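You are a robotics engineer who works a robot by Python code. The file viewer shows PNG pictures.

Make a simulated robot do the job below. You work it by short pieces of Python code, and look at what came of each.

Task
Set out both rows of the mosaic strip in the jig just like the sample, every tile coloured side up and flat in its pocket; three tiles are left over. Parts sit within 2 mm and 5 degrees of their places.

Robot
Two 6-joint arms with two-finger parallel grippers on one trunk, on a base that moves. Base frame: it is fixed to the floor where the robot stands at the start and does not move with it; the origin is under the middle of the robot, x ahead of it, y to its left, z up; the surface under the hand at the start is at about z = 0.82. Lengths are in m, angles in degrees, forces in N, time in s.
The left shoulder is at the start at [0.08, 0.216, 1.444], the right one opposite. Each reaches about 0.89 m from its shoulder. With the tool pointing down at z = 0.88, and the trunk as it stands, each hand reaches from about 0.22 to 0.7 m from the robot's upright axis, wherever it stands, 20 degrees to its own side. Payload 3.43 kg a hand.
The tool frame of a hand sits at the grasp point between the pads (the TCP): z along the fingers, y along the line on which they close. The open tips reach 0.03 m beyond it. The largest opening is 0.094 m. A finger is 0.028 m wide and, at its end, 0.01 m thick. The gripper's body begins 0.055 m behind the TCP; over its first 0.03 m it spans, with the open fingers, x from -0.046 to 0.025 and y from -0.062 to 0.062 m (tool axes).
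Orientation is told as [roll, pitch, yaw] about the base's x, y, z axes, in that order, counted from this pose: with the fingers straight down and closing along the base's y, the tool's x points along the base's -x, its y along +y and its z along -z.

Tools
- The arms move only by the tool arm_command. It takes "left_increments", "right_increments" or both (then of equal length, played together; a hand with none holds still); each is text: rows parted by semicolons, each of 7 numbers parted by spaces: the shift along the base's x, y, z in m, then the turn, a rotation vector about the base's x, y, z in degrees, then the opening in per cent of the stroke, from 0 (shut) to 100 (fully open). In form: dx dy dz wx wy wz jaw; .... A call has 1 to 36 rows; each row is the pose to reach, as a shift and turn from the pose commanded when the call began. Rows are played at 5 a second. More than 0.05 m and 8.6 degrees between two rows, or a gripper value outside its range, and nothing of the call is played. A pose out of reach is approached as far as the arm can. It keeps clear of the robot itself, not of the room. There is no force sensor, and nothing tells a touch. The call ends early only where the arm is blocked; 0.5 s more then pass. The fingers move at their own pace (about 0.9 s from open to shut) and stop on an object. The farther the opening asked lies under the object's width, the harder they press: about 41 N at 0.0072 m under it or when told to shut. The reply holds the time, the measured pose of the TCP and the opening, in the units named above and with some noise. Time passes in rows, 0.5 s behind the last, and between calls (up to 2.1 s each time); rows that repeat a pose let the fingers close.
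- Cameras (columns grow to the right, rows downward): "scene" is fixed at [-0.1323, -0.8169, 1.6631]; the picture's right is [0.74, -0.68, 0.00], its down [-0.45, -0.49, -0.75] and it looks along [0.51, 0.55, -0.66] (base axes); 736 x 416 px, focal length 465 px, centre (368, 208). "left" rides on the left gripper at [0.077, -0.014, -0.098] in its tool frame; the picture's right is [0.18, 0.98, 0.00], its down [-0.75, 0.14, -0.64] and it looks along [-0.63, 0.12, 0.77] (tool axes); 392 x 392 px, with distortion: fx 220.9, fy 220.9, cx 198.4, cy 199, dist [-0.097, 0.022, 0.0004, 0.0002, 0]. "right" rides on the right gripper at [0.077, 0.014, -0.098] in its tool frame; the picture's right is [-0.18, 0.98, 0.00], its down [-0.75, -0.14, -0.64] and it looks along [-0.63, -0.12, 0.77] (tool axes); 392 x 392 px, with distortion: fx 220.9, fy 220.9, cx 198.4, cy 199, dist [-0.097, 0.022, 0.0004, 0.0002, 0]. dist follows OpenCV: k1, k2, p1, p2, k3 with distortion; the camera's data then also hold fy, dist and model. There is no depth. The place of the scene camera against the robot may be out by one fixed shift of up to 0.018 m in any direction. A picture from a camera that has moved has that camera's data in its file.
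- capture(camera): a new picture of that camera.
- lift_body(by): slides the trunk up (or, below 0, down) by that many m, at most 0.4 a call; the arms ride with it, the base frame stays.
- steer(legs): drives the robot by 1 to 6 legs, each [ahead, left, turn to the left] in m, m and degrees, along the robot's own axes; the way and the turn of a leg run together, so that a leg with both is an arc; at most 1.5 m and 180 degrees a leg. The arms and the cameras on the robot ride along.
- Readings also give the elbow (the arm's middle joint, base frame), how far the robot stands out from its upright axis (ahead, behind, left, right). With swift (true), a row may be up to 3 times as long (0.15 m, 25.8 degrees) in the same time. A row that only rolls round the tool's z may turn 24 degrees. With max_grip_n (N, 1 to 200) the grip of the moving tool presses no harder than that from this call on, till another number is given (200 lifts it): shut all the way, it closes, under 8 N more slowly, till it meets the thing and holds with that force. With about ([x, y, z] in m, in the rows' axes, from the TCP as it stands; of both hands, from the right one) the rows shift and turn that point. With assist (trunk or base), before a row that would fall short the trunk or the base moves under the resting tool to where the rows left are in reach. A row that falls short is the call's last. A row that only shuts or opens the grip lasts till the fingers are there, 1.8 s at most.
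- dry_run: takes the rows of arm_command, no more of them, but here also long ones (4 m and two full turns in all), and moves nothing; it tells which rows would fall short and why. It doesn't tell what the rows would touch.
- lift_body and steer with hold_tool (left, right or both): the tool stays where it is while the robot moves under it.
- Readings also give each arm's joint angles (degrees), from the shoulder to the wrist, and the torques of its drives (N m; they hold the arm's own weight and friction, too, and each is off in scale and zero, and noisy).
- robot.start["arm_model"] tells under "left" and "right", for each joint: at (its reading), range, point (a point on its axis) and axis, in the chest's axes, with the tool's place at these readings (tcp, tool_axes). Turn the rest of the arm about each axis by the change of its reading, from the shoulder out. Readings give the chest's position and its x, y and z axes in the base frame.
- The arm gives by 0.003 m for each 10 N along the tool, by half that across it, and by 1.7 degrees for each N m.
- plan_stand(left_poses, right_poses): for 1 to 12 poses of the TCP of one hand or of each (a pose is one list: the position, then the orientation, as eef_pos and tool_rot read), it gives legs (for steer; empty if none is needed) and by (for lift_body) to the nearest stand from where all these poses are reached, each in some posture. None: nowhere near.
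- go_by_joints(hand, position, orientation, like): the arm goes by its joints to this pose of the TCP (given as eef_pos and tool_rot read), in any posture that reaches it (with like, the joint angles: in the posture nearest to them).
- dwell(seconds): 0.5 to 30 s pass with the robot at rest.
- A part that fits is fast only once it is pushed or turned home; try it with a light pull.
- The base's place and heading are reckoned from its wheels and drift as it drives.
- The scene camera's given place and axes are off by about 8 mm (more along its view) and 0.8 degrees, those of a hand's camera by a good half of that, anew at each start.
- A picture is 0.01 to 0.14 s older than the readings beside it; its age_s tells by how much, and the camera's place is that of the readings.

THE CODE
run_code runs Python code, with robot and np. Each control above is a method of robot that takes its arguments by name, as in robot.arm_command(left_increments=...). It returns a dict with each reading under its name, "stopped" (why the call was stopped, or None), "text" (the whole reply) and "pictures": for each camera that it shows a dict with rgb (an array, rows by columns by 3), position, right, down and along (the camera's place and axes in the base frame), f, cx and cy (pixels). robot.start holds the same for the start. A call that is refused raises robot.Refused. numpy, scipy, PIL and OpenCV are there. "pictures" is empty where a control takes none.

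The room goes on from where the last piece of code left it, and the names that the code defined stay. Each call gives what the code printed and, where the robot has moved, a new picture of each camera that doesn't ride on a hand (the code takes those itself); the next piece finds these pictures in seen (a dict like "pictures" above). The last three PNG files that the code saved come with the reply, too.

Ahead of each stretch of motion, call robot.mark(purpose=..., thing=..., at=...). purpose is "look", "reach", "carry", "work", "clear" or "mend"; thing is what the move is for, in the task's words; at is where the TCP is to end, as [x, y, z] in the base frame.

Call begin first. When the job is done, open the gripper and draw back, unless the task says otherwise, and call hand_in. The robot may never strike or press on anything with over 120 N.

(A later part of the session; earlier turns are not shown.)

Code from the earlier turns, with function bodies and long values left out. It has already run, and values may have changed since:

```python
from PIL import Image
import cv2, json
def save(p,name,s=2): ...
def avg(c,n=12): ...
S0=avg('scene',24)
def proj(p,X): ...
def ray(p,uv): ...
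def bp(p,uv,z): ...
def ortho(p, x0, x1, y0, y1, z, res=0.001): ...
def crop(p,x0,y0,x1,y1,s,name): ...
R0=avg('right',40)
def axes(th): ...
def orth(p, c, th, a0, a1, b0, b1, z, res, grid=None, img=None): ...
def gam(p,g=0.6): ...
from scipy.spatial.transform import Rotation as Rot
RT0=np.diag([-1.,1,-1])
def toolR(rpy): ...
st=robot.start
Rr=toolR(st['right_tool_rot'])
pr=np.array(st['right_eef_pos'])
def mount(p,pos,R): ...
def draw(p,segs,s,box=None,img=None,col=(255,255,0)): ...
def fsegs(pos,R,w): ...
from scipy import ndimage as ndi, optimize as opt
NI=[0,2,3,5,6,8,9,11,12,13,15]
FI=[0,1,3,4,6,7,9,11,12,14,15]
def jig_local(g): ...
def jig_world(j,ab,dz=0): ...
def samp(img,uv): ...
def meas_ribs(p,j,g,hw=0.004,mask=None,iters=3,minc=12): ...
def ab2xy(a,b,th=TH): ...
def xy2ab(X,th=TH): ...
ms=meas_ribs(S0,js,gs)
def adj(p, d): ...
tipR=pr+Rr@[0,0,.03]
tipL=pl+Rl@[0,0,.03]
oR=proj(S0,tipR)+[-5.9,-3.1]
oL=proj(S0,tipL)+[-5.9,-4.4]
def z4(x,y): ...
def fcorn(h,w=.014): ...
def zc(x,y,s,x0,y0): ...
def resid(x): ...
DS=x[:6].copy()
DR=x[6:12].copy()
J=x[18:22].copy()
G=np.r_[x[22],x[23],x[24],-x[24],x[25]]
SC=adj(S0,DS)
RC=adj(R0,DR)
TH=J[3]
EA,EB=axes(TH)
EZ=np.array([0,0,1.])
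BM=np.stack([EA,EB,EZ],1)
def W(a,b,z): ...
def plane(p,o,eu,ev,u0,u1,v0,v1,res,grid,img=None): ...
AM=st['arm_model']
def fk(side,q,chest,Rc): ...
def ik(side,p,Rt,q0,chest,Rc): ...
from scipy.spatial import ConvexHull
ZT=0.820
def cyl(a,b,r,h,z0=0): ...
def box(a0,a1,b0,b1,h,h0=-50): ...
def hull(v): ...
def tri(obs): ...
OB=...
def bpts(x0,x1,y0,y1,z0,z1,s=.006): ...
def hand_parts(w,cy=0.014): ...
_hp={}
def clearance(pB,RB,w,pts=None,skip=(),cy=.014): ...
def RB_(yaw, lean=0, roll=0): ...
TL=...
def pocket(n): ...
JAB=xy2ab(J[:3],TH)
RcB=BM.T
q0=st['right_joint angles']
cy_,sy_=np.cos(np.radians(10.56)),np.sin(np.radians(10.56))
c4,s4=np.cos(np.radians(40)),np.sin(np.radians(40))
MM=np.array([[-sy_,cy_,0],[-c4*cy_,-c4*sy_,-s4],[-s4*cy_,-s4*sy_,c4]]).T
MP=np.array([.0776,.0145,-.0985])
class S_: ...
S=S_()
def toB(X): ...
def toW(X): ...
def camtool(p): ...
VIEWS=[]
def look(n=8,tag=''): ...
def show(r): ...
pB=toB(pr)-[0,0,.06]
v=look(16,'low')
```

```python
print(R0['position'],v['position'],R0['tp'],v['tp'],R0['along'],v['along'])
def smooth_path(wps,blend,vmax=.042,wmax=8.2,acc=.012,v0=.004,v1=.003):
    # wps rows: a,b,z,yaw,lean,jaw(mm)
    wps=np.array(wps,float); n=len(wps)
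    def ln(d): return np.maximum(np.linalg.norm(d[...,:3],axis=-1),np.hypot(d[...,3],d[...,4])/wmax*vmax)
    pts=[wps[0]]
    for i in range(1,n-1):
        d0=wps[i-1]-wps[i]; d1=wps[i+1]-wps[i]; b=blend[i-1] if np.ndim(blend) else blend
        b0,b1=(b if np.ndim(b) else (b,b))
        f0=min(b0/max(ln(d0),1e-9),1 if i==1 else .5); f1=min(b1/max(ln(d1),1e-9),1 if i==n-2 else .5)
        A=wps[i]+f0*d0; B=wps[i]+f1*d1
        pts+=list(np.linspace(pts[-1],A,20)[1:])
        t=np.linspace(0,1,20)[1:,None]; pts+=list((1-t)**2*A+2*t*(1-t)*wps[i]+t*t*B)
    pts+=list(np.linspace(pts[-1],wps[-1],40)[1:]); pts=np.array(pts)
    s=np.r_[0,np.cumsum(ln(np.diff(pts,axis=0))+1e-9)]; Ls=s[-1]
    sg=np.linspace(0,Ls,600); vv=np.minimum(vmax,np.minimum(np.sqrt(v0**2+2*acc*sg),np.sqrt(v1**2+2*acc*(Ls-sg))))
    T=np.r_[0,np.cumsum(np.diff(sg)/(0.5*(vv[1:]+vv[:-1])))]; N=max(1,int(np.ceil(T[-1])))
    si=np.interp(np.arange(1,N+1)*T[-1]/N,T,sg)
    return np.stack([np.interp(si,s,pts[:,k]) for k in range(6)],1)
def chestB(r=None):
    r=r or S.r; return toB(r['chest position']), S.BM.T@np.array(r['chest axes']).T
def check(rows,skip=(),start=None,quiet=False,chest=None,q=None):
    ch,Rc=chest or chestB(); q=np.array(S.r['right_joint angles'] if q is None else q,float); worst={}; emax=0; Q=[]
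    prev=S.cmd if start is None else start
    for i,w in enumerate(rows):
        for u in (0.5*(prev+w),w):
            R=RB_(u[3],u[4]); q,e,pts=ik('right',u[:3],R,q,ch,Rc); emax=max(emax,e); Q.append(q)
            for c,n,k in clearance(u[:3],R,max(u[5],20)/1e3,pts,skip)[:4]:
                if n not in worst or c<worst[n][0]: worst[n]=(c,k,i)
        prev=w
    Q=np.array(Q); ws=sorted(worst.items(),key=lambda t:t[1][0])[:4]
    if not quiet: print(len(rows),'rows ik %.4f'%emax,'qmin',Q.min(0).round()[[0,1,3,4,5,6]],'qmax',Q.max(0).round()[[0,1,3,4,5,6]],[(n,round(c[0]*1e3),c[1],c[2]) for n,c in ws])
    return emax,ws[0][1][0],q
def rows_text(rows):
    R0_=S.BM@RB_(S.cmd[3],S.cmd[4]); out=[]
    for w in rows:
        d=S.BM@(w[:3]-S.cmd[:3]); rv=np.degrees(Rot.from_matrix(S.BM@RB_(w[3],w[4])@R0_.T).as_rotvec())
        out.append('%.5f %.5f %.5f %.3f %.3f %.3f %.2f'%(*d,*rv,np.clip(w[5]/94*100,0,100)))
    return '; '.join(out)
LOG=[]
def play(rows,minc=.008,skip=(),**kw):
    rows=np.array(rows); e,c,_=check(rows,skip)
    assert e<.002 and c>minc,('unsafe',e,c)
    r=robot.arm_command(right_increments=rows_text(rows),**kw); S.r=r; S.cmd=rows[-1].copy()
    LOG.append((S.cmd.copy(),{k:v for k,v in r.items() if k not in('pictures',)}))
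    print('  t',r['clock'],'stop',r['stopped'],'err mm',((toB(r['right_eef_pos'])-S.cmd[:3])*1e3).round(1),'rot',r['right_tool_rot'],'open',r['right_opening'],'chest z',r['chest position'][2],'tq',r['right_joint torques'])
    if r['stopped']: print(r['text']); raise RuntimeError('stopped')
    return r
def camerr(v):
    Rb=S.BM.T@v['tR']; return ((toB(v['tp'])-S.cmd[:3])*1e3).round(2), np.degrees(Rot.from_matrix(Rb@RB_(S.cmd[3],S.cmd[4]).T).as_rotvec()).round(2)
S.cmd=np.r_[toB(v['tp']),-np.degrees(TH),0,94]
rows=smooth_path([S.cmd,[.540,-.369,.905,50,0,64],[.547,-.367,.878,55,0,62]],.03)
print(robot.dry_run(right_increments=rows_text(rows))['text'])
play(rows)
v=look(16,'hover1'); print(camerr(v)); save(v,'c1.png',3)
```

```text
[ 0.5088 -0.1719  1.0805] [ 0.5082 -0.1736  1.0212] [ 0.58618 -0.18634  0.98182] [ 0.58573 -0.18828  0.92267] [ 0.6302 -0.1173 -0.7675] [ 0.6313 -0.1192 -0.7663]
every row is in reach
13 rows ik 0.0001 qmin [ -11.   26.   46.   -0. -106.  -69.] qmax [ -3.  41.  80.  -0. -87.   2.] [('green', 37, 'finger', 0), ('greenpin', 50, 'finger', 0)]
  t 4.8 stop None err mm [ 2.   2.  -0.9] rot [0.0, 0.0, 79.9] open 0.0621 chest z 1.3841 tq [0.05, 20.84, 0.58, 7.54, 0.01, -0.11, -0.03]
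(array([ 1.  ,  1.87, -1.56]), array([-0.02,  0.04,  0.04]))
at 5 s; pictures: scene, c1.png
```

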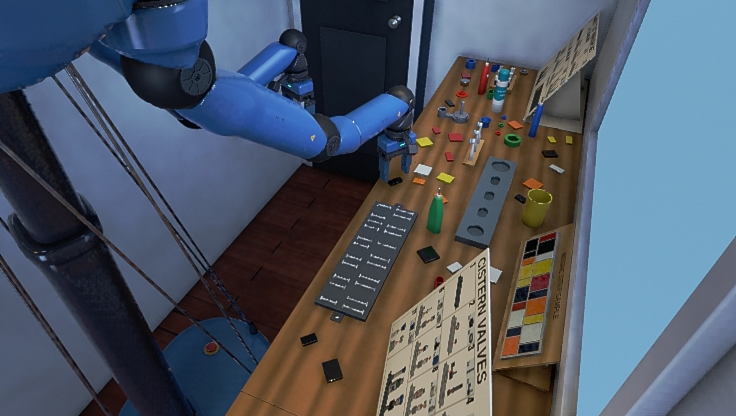

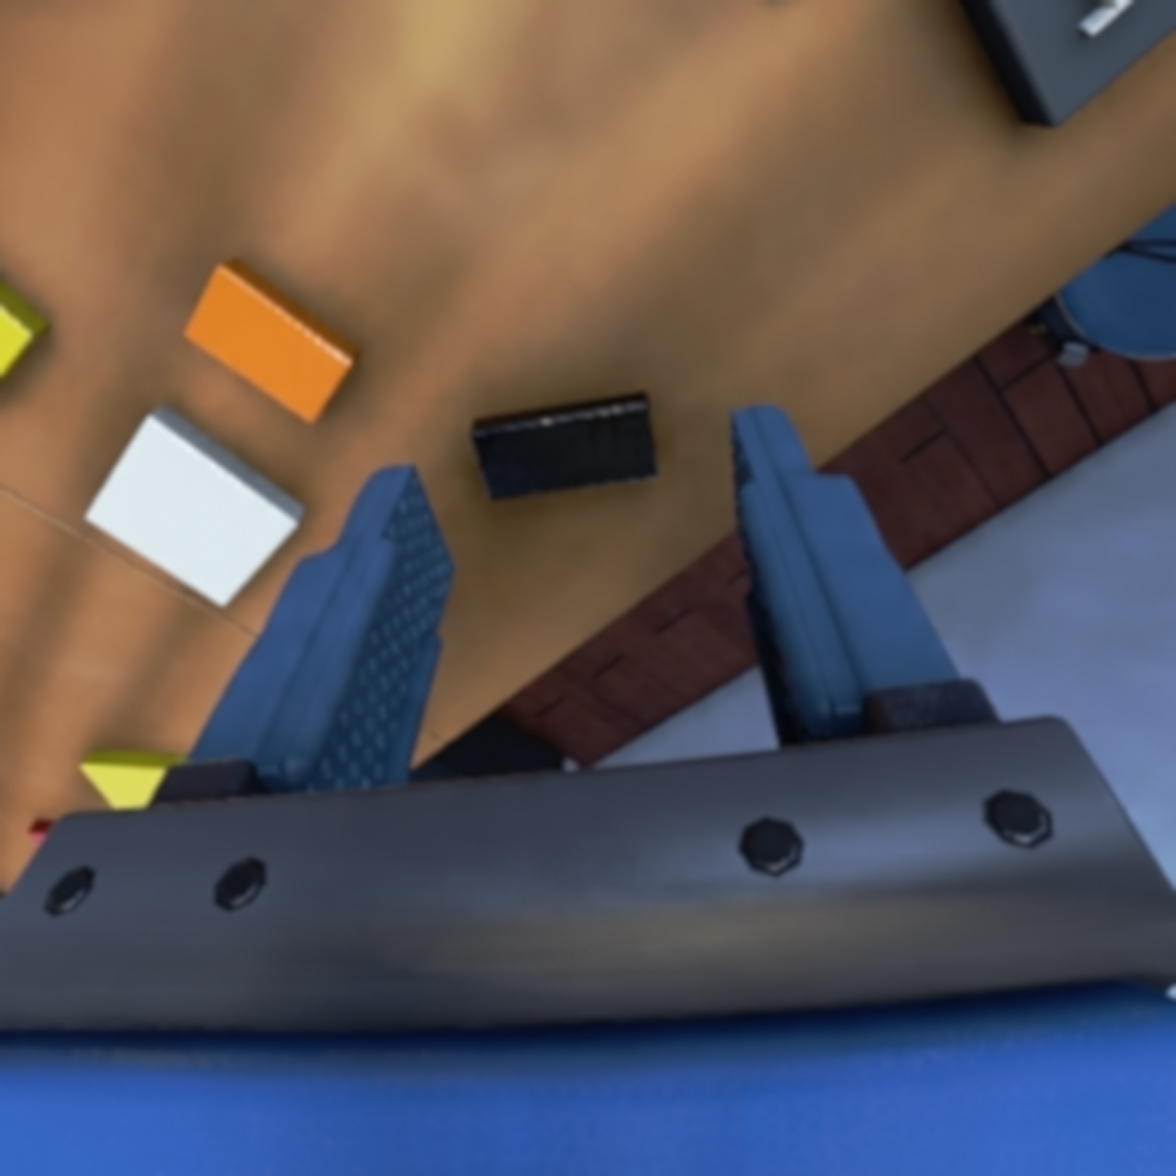

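```python
v=look(30,'hover1b'); VIEWS.pop(-2)
def gcrop(p,x0,y0,x1,y1,s,name,g=.7):
    Image.fromarray(gam(p,g)[y0:y1,x0:x1]).resize(((x1-x0)*s,(y1-y0)*s),Image.BICUBIC).save(name)
gcrop(v,110,110,280,210,9,'c1.png')
gcrop(v,20,75,130,210,9,'c2.png')
S1=avg('scene',8); gcrop(S1,350,75,450,200,10,'c3.png')
```

```text
at 5 s; pictures: c1.png, c2.png, c3.png
```

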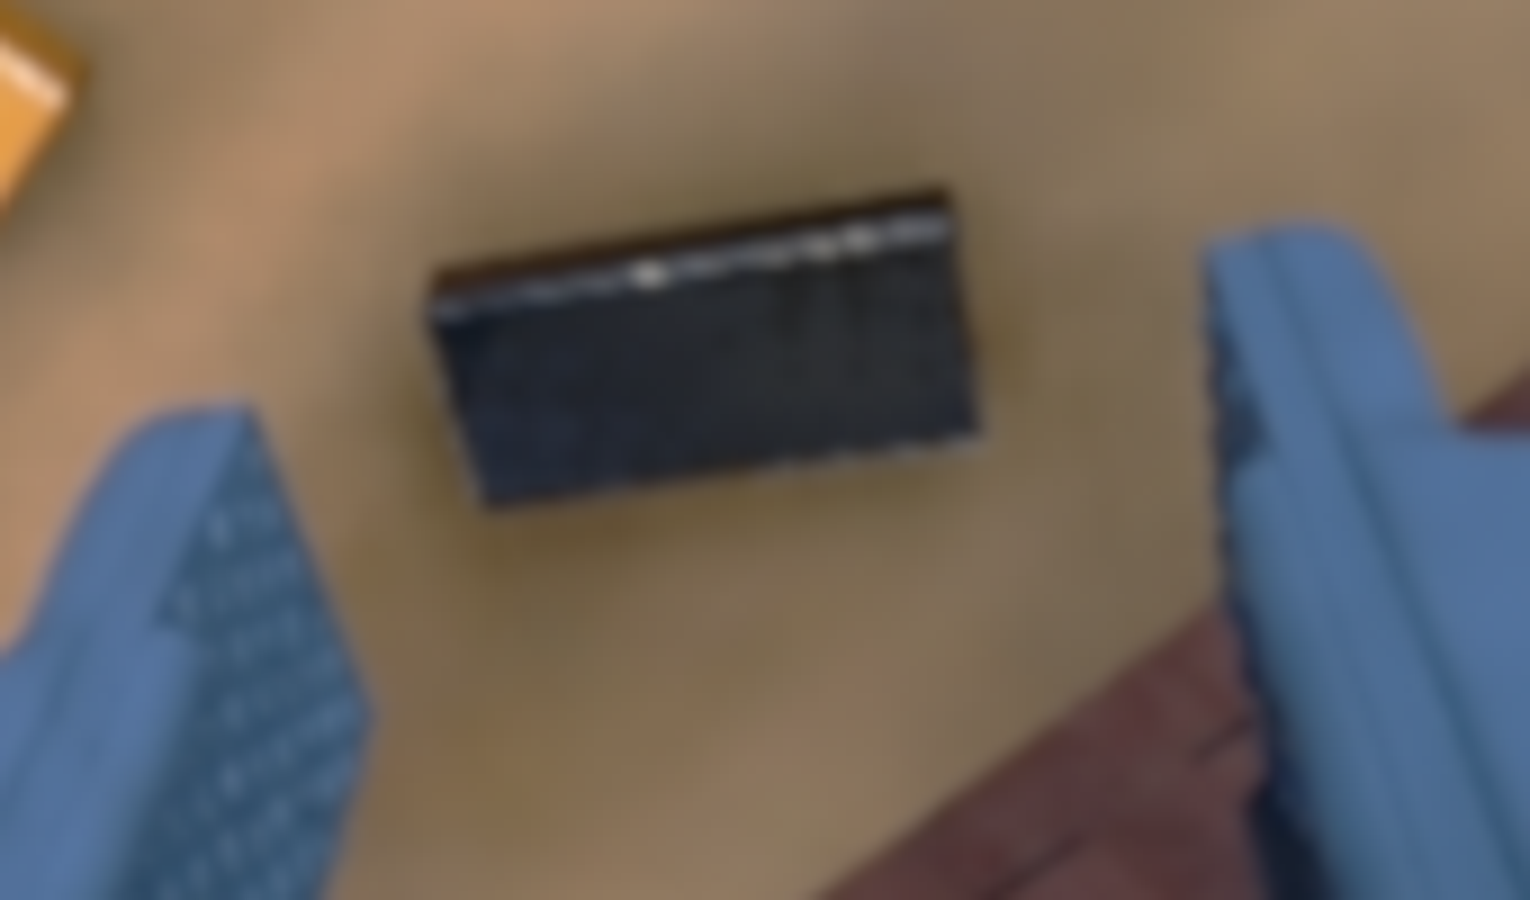

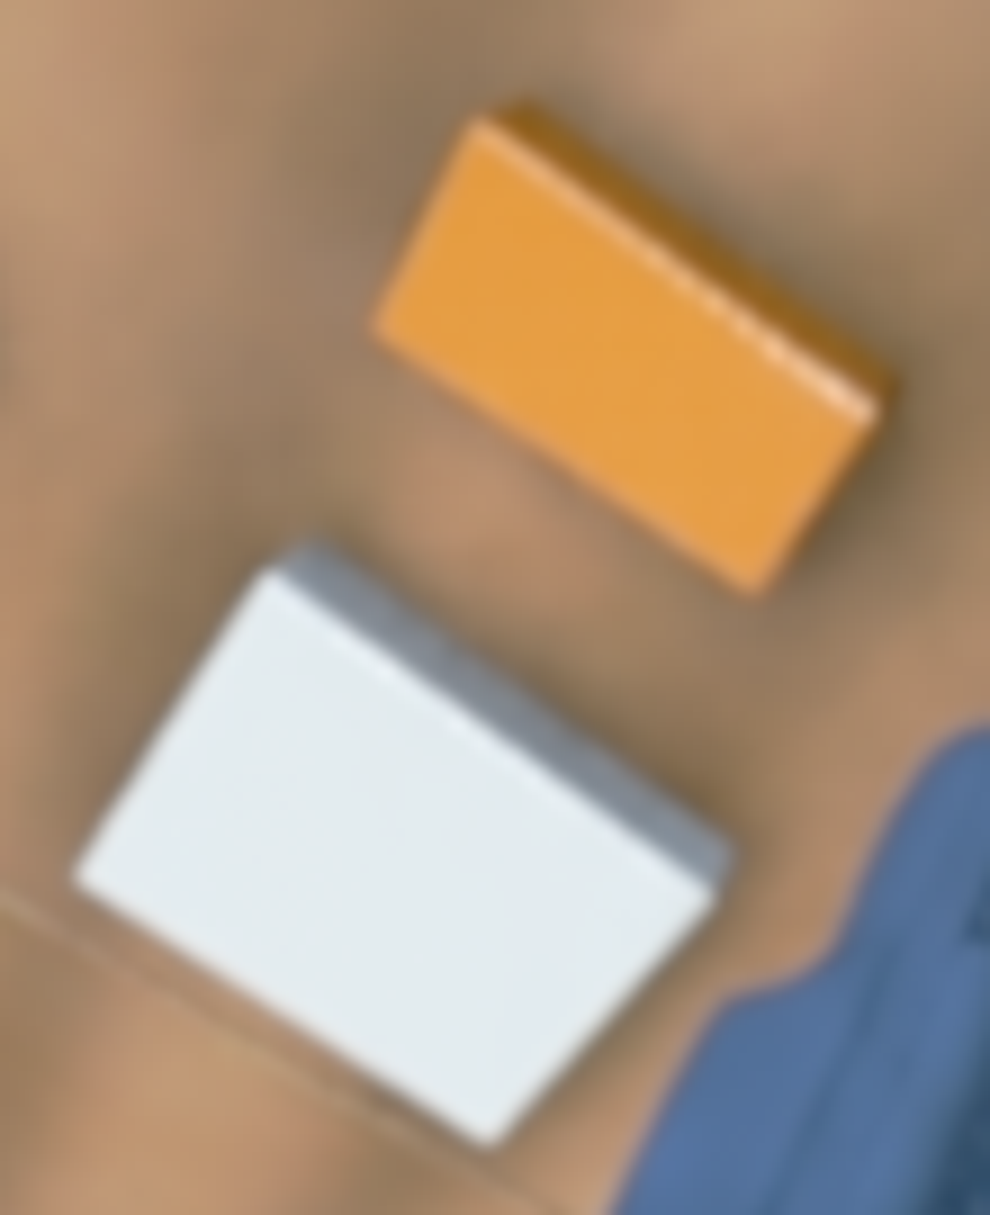

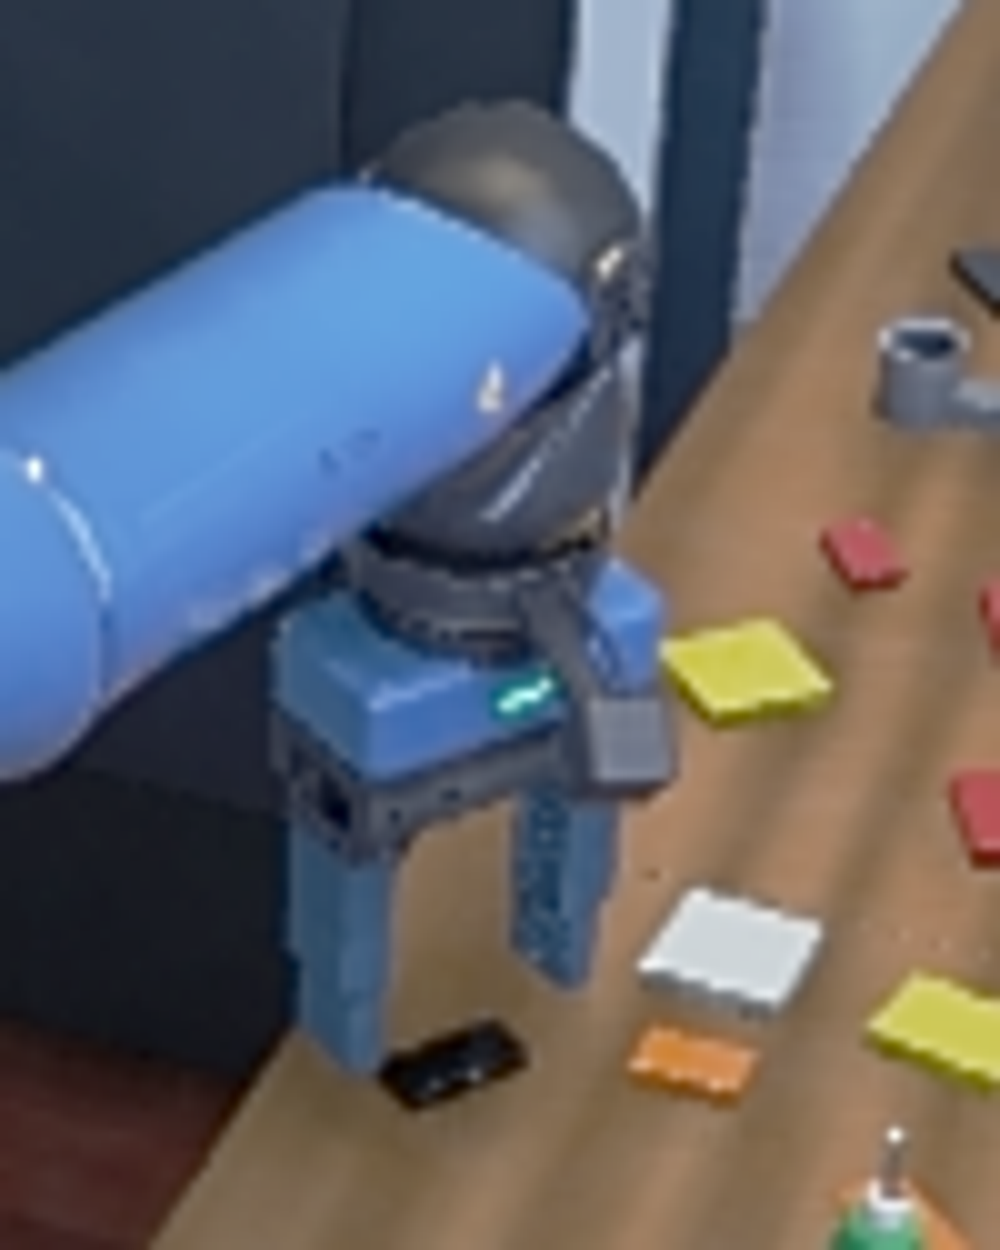

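```python
MOUNT=DR.copy()
def cam_from(tp,tR,mount=None):
    M=tR@MM; p=dict(position=tp+tR@MP,right=M[:,0],down=M[:,1],along=M[:,2],f=220.9,fy=220.9,cx=198.4,cy=199.0,dist=R0['dist'])
    return adj(p,MOUNT if mount is None else mount)
def occl_mask(w):
    # free pixels of the hand camera for opening w
    c=cam_from(np.zeros(3),np.eye(3)); m=np.ones((392,392),np.uint8)
    cv2.fillPoly(m,[np.array([[0,262],[391,225],[391,391],[0,391]])],0)
    h=w/2+HOFF
    for s in(-1,1):
        for b in (bpts(-.0145,.0145,*sorted([s*h,s*(h+.0105)]),.008,.0303),bpts(-.0155,.0155,*sorted([s*h,s*(h+.02)]),-.055,.010)):
            uv=proj(c,b); cv2.fillConvexPoly(m,cv2.convexHull(np.round(uv).astype(np.int32)),0)
    return cv2.erode(m,np.ones((3,3),np.uint8),iterations=2)>0
HOFF=.0024
DIM={'s':.020,'n':.032,'f':.043,'t':.008}
def dims(kind,D=None):
    D=D or DIM
    return (D[kind[1]], D['s'] if kind[0]=='S' else D['f'])
def tile_edges(c,Rt,L,Wd,t):
    # c centre of top face; Rt columns: across-strip dir, along dir, up
    k=np.array([[1,1],[-1,1],[-1,-1],[1,-1]])*[L/2,Wd/2]
    top=c+k@Rt[:,:2].T; bot=top-t*Rt[:,2]
    return top,bot
def Rz(d): return Rot.from_euler('z',d,degrees=True).as_matrix()
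def prep(p):
    if 'sp' not in p: p['sp']=[ndi.spline_filter(p['fl'][...,i].astype(float),3) for i in range(3)]
def meas_tile(p,cam,c,Rt,kind,col,mask=None,rng=3.,edges=(0,1,2,3),minside=2.2):
    prep(p); top,bot=tile_edges(c,Rt,*dims(kind),DIM['t']); out=[]; H,Wi=p['fl'].shape[:2]; uc=proj(cam,c)
    for e in edges:
        mid=(top[e]+top[(e+1)%4])/2; n3=mid-c; facing=(cam['position']-mid)@n3>0
        ts=np.linspace(.12,.88,9)[:,None]
        ut=proj(cam,top[e]*(1-ts)+top[(e+1)%4]*ts); ub=proj(cam,bot[e]*(1-ts)+bot[(e+1)%4]*ts)
        d=ut[-1]-ut[0]; 
        if np.linalg.norm(d)<4: continue
        n=np.array([d[1],-d[0]])/np.linalg.norm(d); n*=np.sign(n@(ut[4]-uc)); side=(ub[4]-ut[4])@n if facing else 0
        if not facing: lv=[(0,ut,-rng,rng)]
        elif col=='black': lv=[(1,ub,-min(rng,max(1.2,side*.5)) if rng<3 else -rng,rng)]
        else:
            lv=[(0,ut,-rng,min(rng,max(1.2,side*.5)) if rng<3 else rng)]
            if side>3 and rng<3: lv.append((1,ub,-min(rng,side*.4),rng))
        for lev,u,lo,hi in lv:
            o=np.arange(lo-.5,hi+.51,.1)
            for i in range(len(u)):
                pts=u[i]+o[:,None]*n
                if pts.min()<2 or pts[:,0].max()>Wi-3 or pts[:,1].max()>H-3: continue
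                if mask is not None and not mask[np.round(pts[:,1]).astype(int),np.round(pts[:,0]).astype(int)].all(): continue
                tn=np.array([-n[1],n[0]])
                pf=np.stack([np.mean([samp(p['sp'][k],pts+s*tn) for s in(-1,0,1)],0) for k in range(3)],1)
                g=pf[10:]-pf[:-10]; oo=o[5:-5]
                gm=np.linalg.norm(g,axis=1)
                if col=='black': gm=gm*(g.sum(1)>0)
                elif lev==0: gm=gm*(g.sum(1)<0 if col!='red' else 1)
                k=gm.argmax()
                if k==0 or k==len(gm)-1 or gm[k]<5: continue
                m=gm>.7*gm[k]; lab=ndi.label(m)[0]; m=lab==lab[k]; wv=(gm-.7*gm[k])*m
                out.append((e,lev,ts[i,0],*(u[i]+n*(wv*oo).sum()/wv.sum()),*n))
    return np.array(out).reshape(-1,7)
def tile_res(cam,c,Rt,kind,obs,D=None):
    D=D or DIM; top,bot=tile_edges(c,Rt,*dims(kind,D),D['t']); e=obs[:,0].astype(int); V=np.stack([top,bot]); lev=obs[:,1].astype(int); t=obs[:,2:3]
    X=V[lev,e]*(1-t)+V[lev,(e+1)%4]*t
    return ((proj(cam,X)-obs[:,3:5])*obs[:,5:7]).sum(1)
def fit_tile(p,cam,x,z,kind,col,mask,rngs=(6,4,3,2,2),edges=(0,1,2,3)):
    x=np.array(x,float); x00=x.copy()
    for rng in rngs:
        obs=meas_tile(p,cam,np.r_[x[:2],z],Rz(x[2]),kind,col,mask,rng,edges)
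        if len(obs)<8: return None,obs,None
        f=lambda y:np.r_[tile_res(cam,np.r_[y[:2],z],Rz(y[2]),kind,obs),(y-x00)/[.03,.03,60]]
        s=opt.least_squares(f,x,x_scale=[1e-3,1e-3,1],loss='soft_l1',f_scale=.4); x=s.x
    return x,obs,np.sqrt(np.mean(s.fun[:-3]**2))
def tsegs(c,Rt,kind):
    top,bot=tile_edges(c,Rt,*dims(kind),DIM['t']); return [np.r_[top,top[:1]]]
TP={k:np.r_[ab2xy(t[2]/1e3,t[3]/1e3,TH),t[4]+np.degrees(TH)] for k,t in TL.items()}
VIEWS[0]['w']=.094; VIEWS[1]['w']=.094; VIEWS[2]['w']=.062
ZTOP=.8285; ims=[]
for vi,vw in enumerate(VIEWS):
    cam=cam_from(vw['tp'],vw['tR']); vw['mask']=occl_mask(vw['w']); vw['tiles']={}; sg=[]
    for k in (1,2,3,4,5,20):
        x,obs,rms=fit_tile(vw,cam,TP[k],ZTOP,TL[k][1],TL[k][0],vw['mask'])
        if x is not None and len(obs)>=20:
            print(vi,k,xy2ab(x[:2],TH).round(4),round(x[2]-np.degrees(TH),1),len(obs),round(rms,2)); vw['tiles'][k]=obs; sg+=tsegs(np.r_[x[:2],ZTOP],Rz(x[2]),TL[k][1])
    vw['ribs']=meas_ribs({**cam,'fl':vw['fl']},J,G,mask=vw['mask']); print(len(vw['ribs']))
    im=vw['rgb'].copy(); im[~vw['mask']]//=2
    Image.fromarray(draw(cam,sg,4,(0,0,392,290),im,(0,255,255))).save('c%d.png'%(vi+1))
```

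```text
0 2 [ 0.5791 -0.4304] 91.9 44 0.23
0 3 [ 0.6363 -0.4245] 86.7 37 0.22
0 4 [ 0.6243 -0.4961] -12.0 42 0.31
0 5 [ 0.5303 -0.5077] 48.7 45 0.36
0 20 [ 0.314 -0.537] 47.0 26 0.41
10
1 2 [ 0.5785 -0.4331] 91.4 45 0.33
1 5 [ 0.529  -0.5105] 48.3 45 0.47
10
2 1 [ 0.5509 -0.3683] -33.9 34 1.12
2 2 [ 0.5767 -0.4324] 92.0 45 0.56
2 3 [ 0.6329 -0.4262] 86.7 36 0.77
0
at 5 s; pictures: c1.png, c2.png, c3.png
```

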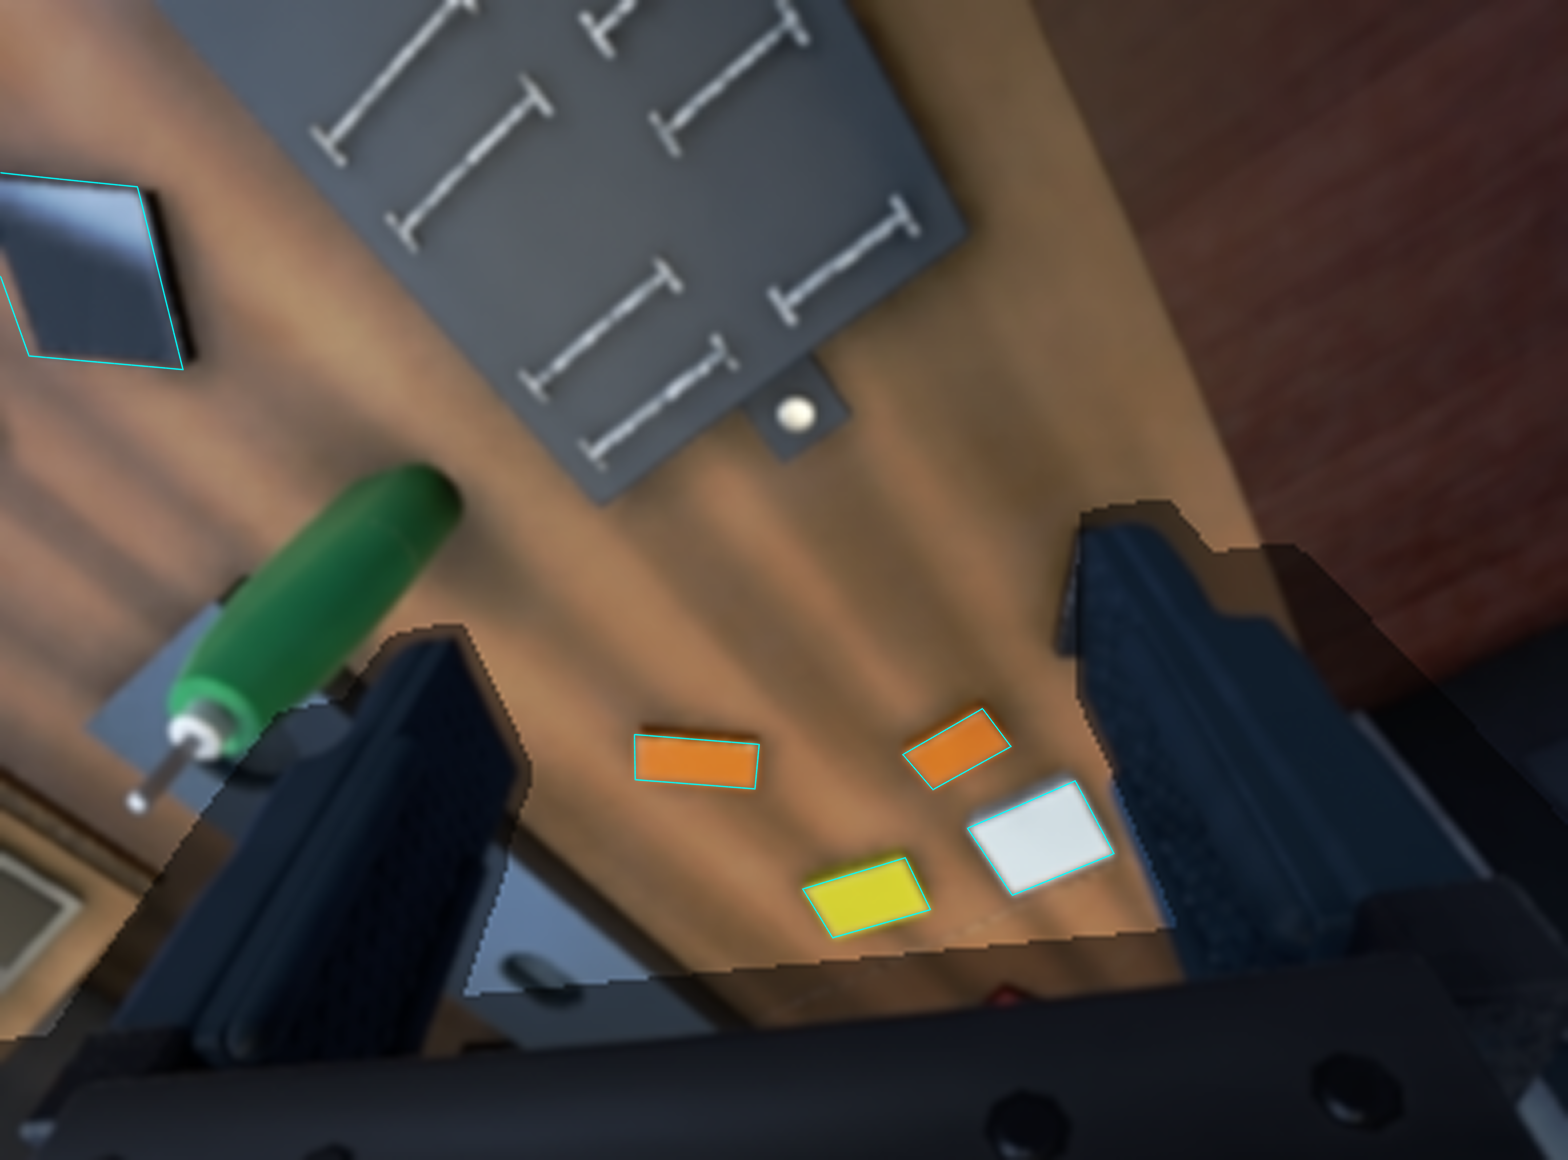

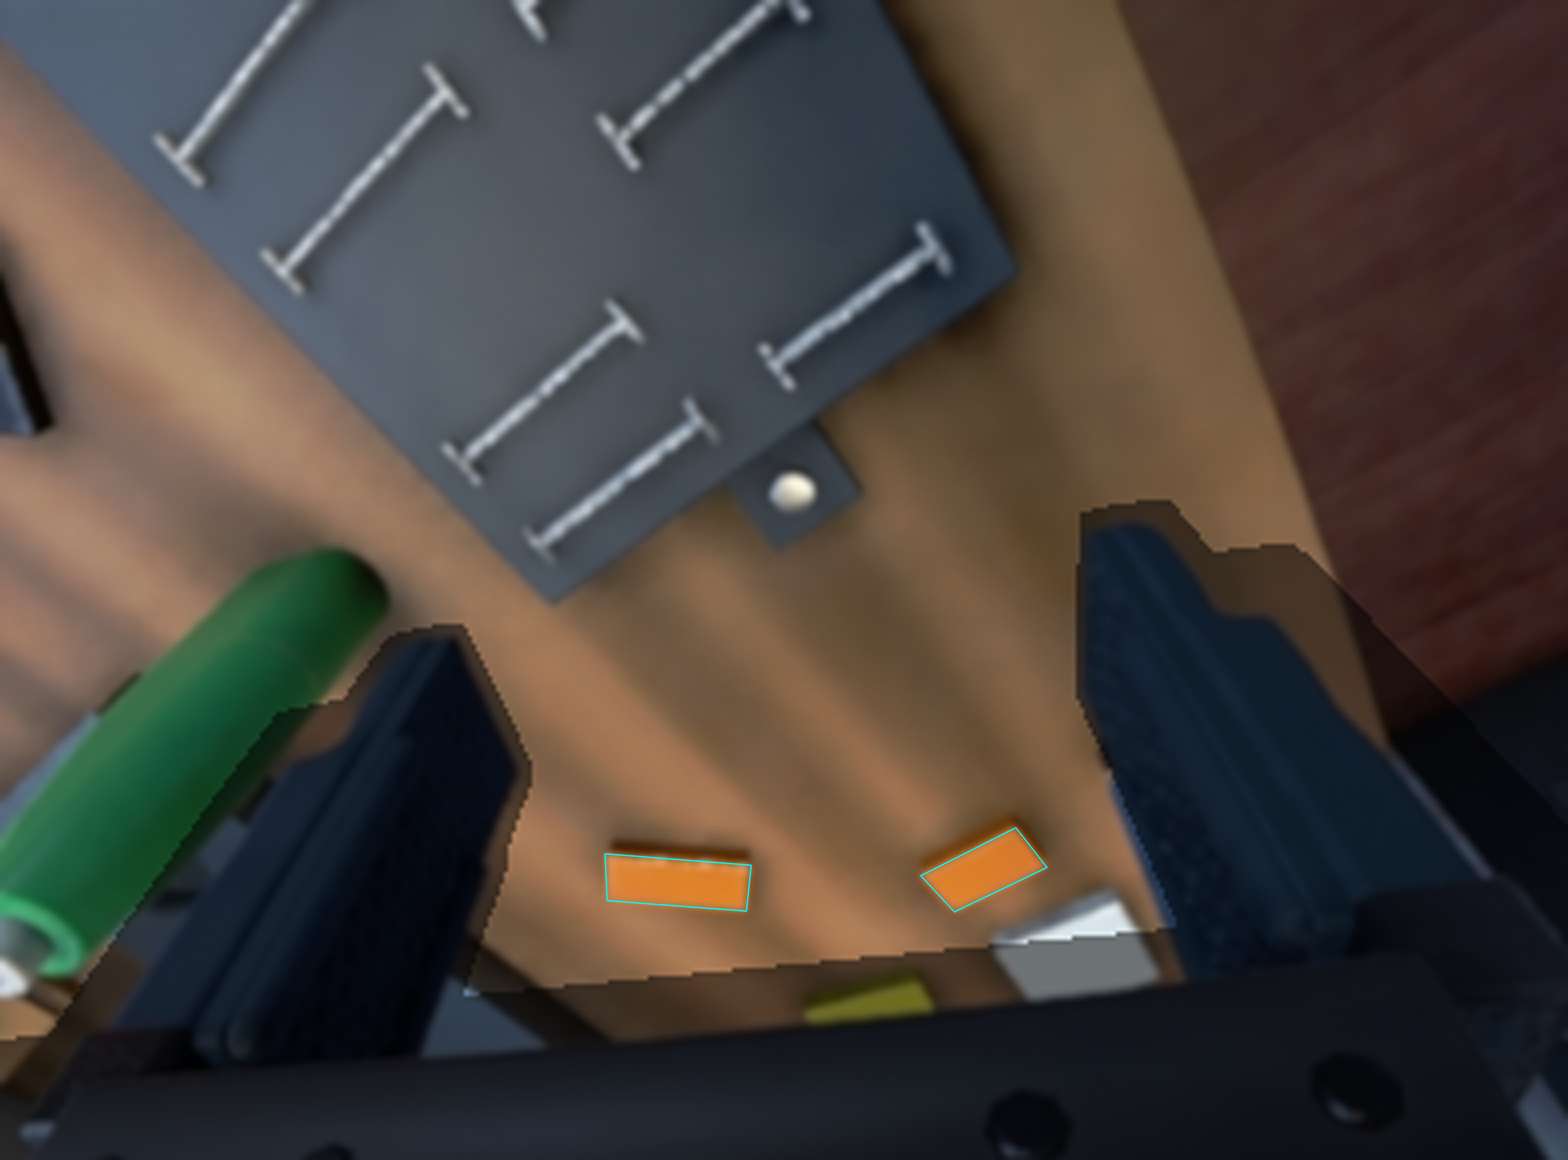

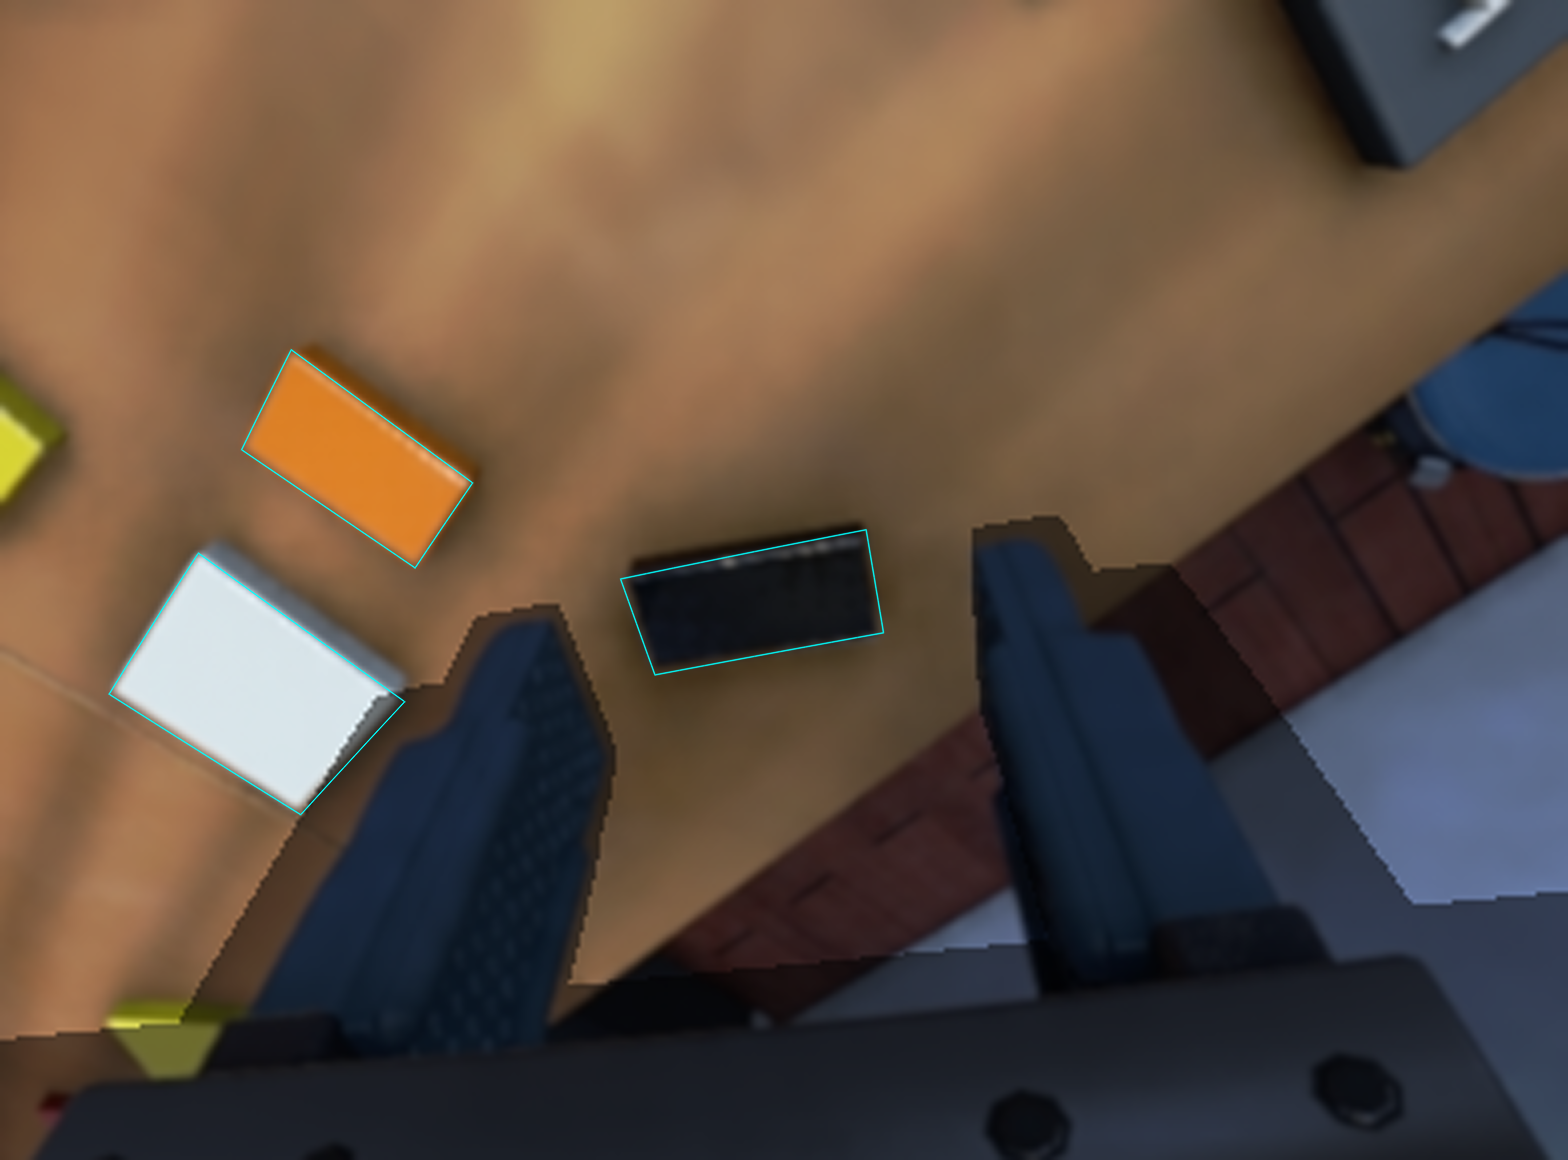

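```python
def meas_seg(p,cam,A,B,rng=2.,ts=np.linspace(.15,.85,8),mask=None):
    prep(p); ts=np.asarray(ts)[:,None]; u=proj(cam,A*(1-ts)+B*ts); d=proj(cam,B)-proj(cam,A); tn=d/np.linalg.norm(d); n=np.array([tn[1],-tn[0]]); out=[]
    o=np.arange(-rng-.5,rng+.51,.1); H,Wi=p['fl'].shape[:2]
    for i in range(len(u)):
        pts=u[i]+o[:,None]*n
        if pts.min()<2 or pts[:,0].max()>Wi-3 or pts[:,1].max()>H-3: continue
        if mask is not None and not mask[np.round(pts[:,1]).astype(int),np.round(pts[:,0]).astype(int)].all(): continue
        pf=np.stack([np.mean([samp(p['sp'][k],pts+s*tn) for s in(-.7,0,.7)],0) for k in range(3)],1)
        gm=np.linalg.norm(pf[10:]-pf[:-10],axis=1); oo=o[5:-5]; k=gm.argmax()
        if k==0 or k==len(gm)-1 or gm[k]<5: continue
        m=gm>.7*gm[k]; lab=ndi.label(m)[0]; m=lab==lab[k]; wv=(gm-.7*gm[k])*m
        out.append((ts[i,0],*(u[i]+n*(wv*oo).sum()/wv.sum()),*n))
    return np.array(out).reshape(-1,5)
def finger_segs(w,h,xw):
    y=w/2+h
    return [(np.array(a),np.array(b)) for a,b in [([xw,-y,.03],[-xw,-y,.03]),([xw,y,.03],[-xw,y,.03]),([-xw,-y,.03],[-xw,-y,.014]),([xw,-y,.03],[xw,-y-.005,.03]),([xw,y,.03],[xw,y+.005,.03]),([xw,-y,.03],[xw,-y,.014])]]
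XW=.014
def meas_fing(vw,which=range(6),rng=2.5):
    c=cam_from(np.zeros(3),np.eye(3)); sg=finger_segs(vw['w'],HOFF,XW)
    vw['fing']={i:meas_seg(vw,c,*sg[i],rng,np.linspace(.15,.85,8) if i not in(3,4) else [.3,.55,.8]) for i in which}
def seg_res(cam,A,B,o): return ((proj(cam,A*(1-o[:,:1])+B*o[:,:1])-o[:,1:3])*o[:,3:5]).sum(1)
meas_fing(VIEWS[1]); meas_fing(VIEWS[2]); meas_fing(VIEWS[0],(0,2,3,4,5))
# commanded poses (world) of the views so far
VIEWS[0]['cp']=VIEWS[1]['tp']+[0,0,.06]; VIEWS[1]['cp']=VIEWS[1]['tp'].copy(); VIEWS[2]['cp']=toW(S.cmd[:3])
VIEWS[0]['cR']=RT0;VIEWS[1]['cR']=RT0;VIEWS[2]['cR']=S.BM@RB_(*S.cmd[3:5])
SCN=dict(ribs=ms,tiles={})
for k in (2,3,4,6,8,9,11,13,12,15,16,14,17,10,20,21,22,1):
    if k in(2,3): continue
    x,obs,rms=fit_tile(S0,SC,TP[k],ZTOP,TL[k][1],TL[k][0],None,rngs=(2,1.5,1.5))
    if x is not None: print(k,xy2ab(x[:2],TH).round(4),round(x[2]-np.degrees(TH),1),len(obs),round(rms,2)); TP[k]=x; SCN['tiles'][k]=obs
JS={0:J.copy()}; OFF={0:np.zeros(3)}
def BA(views,use_scene=True,verbose=True,sp=.0005):
    global MOUNT,DS,SC,G,ZTOP,HOFF,XW
    names=[];vals=[]
    def add(n,v): names.append((n,len(np.atleast_1d(v)))); vals.append(np.atleast_1d(v).astype(float))
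    add('mount',MOUNT); add('ds',DS); add('g',[G[0],G[1],G[2],G[4]]); add('ztop',ZTOP); add('dim',[DIM[k] for k in 'snft']); add('fing',[HOFF,XW])
    stands=sorted({v['stand'] for v in views}|{0})
    for s in stands: add('J%d'%s,JS[s]); add('off%d'%s,OFF[s])
    tk=sorted({k for v in views for k in v.get('tiles',{})},key=str)
    for k in tk: add('T%s'%k,TP[k]*[1,1,np.pi/180])
    for i,v in enumerate(views): add('v%d'%i,v.get('d',np.zeros(6)))
    sl={};o=0
    for n,l in names: sl[n]=slice(o,o+l); o+=l
    def f(x,split=False):
        g_=x[sl['g']]; g=np.array([g_[0],g_[1],g_[2],-g_[2],g_[3]]); D=dict(zip('snft',x[sl['dim']])); z=x[sl['ztop']][0]; m=x[sl['mount']]; r={}
        def tr(cam,k,obs): t=x[sl['T%s'%k]]; return tile_res(cam,np.r_[t[:2],z],Rz(np.degrees(t[2])),TL[k][1],obs,D)
        c0=cam_from(np.zeros(3),np.eye(3),m)
        for i,v in enumerate(views):
            d=x[sl['v%d'%i]]; p=v['cp']+x[sl['off%d'%v['stand']]]+d[:3]; R=Rot.from_rotvec(d[3:]).as_matrix()@v['cR']; cam=cam_from(p,R,m)
            r[i,'pose']=np.r_[d[:3]/sp,d[3:]/np.radians(.2),(p-v['tp'])/.0007,(p-v['r']['right_eef_pos'])/.0007,Rot.from_matrix(R@v['tR'].T).as_rotvec()/np.radians(.08)]
            if v.get('ribs'): r[i,'rib']=(proj(cam,jig_world(x[sl['J%d'%v['stand']]],jig_local(g)[list(v['ribs'])]))-np.array(list(v['ribs'].values()))).ravel()/.3
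            for k,obs in v.get('tiles',{}).items(): r[i,k]=tr(cam,k,obs)/.7
            if v.get('fing'):
                sg=finger_segs(v['w'],*x[sl['fing']]); r[i,'f']=np.concatenate([seg_res(c0,*sg[j],ob) for j,ob in v['fing'].items()])/.6
        ds=x[sl['ds']]; Sc=adj(S0,ds)
        r['s','rib']=(proj(Sc,jig_world(x[sl['J0']],jig_local(g)))-np.array(list(SCN['ribs'].values()))).ravel()/.35
        r['s','tip']=np.r_[proj(Sc,tipR)-oR,proj(Sc,tipL)-oL]/.7
        for k,obs in SCN['tiles'].items():
            if k in tk and views[0]['stand']==0: r['s',k]=tr(Sc,k,obs)/1.0
        r['prior']=np.r_[ds[:3]/[.008,.008,.012],ds[3:]/np.radians(.6),m[:3]/[.004,.004,.006],m[3:]/np.radians(.4),(x[sl['fing']]-[.002,.014])/[.003,.0005],(D['t']-.008)/.003,(D['n']-.032)/.005]
        for s in stands:
            if s: r['zj',s]=np.array([x[sl['J%d'%s]][2]-x[sl['J0']][2]])/.001
        return r if split else np.concatenate(list(r.values()))
    sol=opt.least_squares(f,np.concatenate(vals),x_scale=1e-3,loss='soft_l1',f_scale=1.5,max_nfev=25); x=sol.x
    sd=np.sqrt(np.diag(np.linalg.pinv(sol.jac.T@sol.jac)))
    MOUNT=x[sl['mount']].copy(); DS=x[sl['ds']].copy(); SC=adj(S0,DS); g_=x[sl['g']]; G=np.array([g_[0],g_[1],g_[2],-g_[2],g_[3]]); ZTOP=x[sl['ztop']][0]; DIM.update(zip('snft',x[sl['dim']])); HOFF,XW=x[sl['fing']]
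    for s in stands: JS[s]=x[sl['J%d'%s]].copy(); OFF[s]=x[sl['off%d'%s]].copy()
    for k in tk: TP[k]=x[sl['T%s'%k]]*[1,1,180/np.pi]
    for i,v in enumerate(views): v['d']=x[sl['v%d'%i]].copy()
    if verbose:
        for n,l in names:
            if n[0]!='T' and (n[0]!='v' or verbose>1): print(n,(x[sl[n]]*1e3).round(2),'+-',(sd[sl[n]]*1e3).round(2))
        print({k:round(float(np.sqrt(np.mean(r**2))),2) for k,r in f(x,True).items() if len(r)})
def vpose(v): d=v.get('d',np.zeros(6)); return v['cp']+OFF[v['stand']]+d[:3], Rot.from_rotvec(d[3:]).as_matrix()@v['cR']
def vcam(v): return cam_from(*vpose(v))
def remeasure(v,tiles=None):
    cam=vcam(v); v['mask']=occl_mask(v['w'])
    for k in list(v['tiles']) if tiles is None else tiles:
        v['tiles'][k]=meas_tile(v,cam,np.r_[TP[k][:2],ZTOP],Rz(TP[k][2]),TL[k][1],TL[k][0],v['mask'],2)
    v['ribs']=meas_ribs({**cam,'fl':v['fl']},JS[v['stand']],G,mask=v['mask'])
VIEWS[0]['tiles'].pop(20)
BA(VIEWS,verbose=False)
for vw in VIEWS: remeasure(vw); meas_fing(vw,list(vw['fing']),1.5)
BA(VIEWS,verbose=2)
vw=VIEWS[2]; cam=vcam(vw); p_,R_=vpose(vw)
sg=[[p_+R_@a,p_+R_@b] for a,b in finger_segs(vw['w'],HOFF,XW)]
for k in(1,2,3):
    t,b=tile_edges(np.r_[TP[k][:2],ZTOP],Rz(TP[k][2]),*dims(TL[k][1]),DIM['t']); sg+=[np.r_[t,t[:1]],np.r_[b,b[:1]]]
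Image.fromarray(draw(cam,sg,6,(20,75,280,215),gam(vw,.7),(0,255,255))).save('c1.png')
```

```text
4 [ 0.623  -0.4968] -12.0 36 0.09
6 [ 0.7321 -0.4769] 28.5 36 0.41
8 [ 0.8474 -0.4691] 22.2 36 0.23
9 [ 0.8608 -0.3991] 47.9 34 0.4
11 [ 1.0033 -0.6363] 138.9 36 0.08
13 [ 0.9802 -0.8136] 5.4 36 0.1
12 [ 0.9589 -0.7613] 25.2 36 0.07
15 [ 0.8001 -0.7925] 62.3 18 0.13
16 [ 0.6948 -0.7368] 61.0 36 0.19
14 [ 0.8767 -0.7648] 26.0 36 0.35
17 [ 0.6189 -0.7149] 59.8 34 0.45
10 [ 1.0596 -0.3929] 42.0 18 0.33
20 [ 0.314  -0.5384] 47.0 36 0.45
21 [-0.0092 -0.3825] -44.6 36 0.33
22 [-0.0522 -0.4564] 131.2 36 0.34
1 [ 0.5499 -0.3652] -35.3 18 0.34
mount [ 3.23 -0.01 12.67  6.81  1.2  -5.58] +- [0.4  0.37 0.62 2.6  2.59 1.48]
ds [ 13.31   0.76   5.27  -5.57   3.78 -10.68] +- [4.05 4.23 5.69 3.29 3.29 2.8 ]
g [ 22.6   44.28   9.11 -54.33] +- [0.12 0.28 0.09 0.3 ]
ztop [822.6] +- [1.24]
dim [19.78 32.36 42.44  6.34] +- [0.21 0.27 0.3  0.23]
fing [ 0.55 13.59] +- [0.19 0.1 ]
J0 [ 253.73 -334.12  831.14  438.02] +- [1.54 1.22 1.2  2.21]
off0 [ 0.5   1.77 -0.82] +- [0.42 0.46 0.44]
v0 [ 0.01 -0.26  0.1  -0.78  1.72  0.35] +- [0.35 0.37 0.37 1.23 1.24 1.08]
v1 [ 0.05  0.09 -0.06 -1.14  1.16  0.03] +- [0.33 0.34 0.36 1.26 1.22 1.06]
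v2 [-0.07  0.16 -0.05 -0.61  0.86  0.76] +- [0.4  0.4  0.39 1.29 1.3  1.26]
{(0, 'pose'): 0.38, (0, 'rib'): 0.3, (0, 2): 0.23, (0, 3): 0.38, (0, 4): 0.26, (0, 5): 0.16, (0, 'f'): 0.41, (1, 'pose'): 0.86, (1, 'rib'): 0.28, (1, 2): 0.24, (1, 5): 0.19, (1, 'f'): 0.34, (2, 'pose'): 0.47, (2, 1): 0.5, (2, 2): 0.2, (2, 3): 0.23, (2, 'f'): 0.26, ('s', 'rib'): 0.73, ('s', 'tip'): 0.57, ('s', 4): 0.14, ('s', 1): 0.11, 'prior': 0.88}
at 5 s; pictures: c1.png
```

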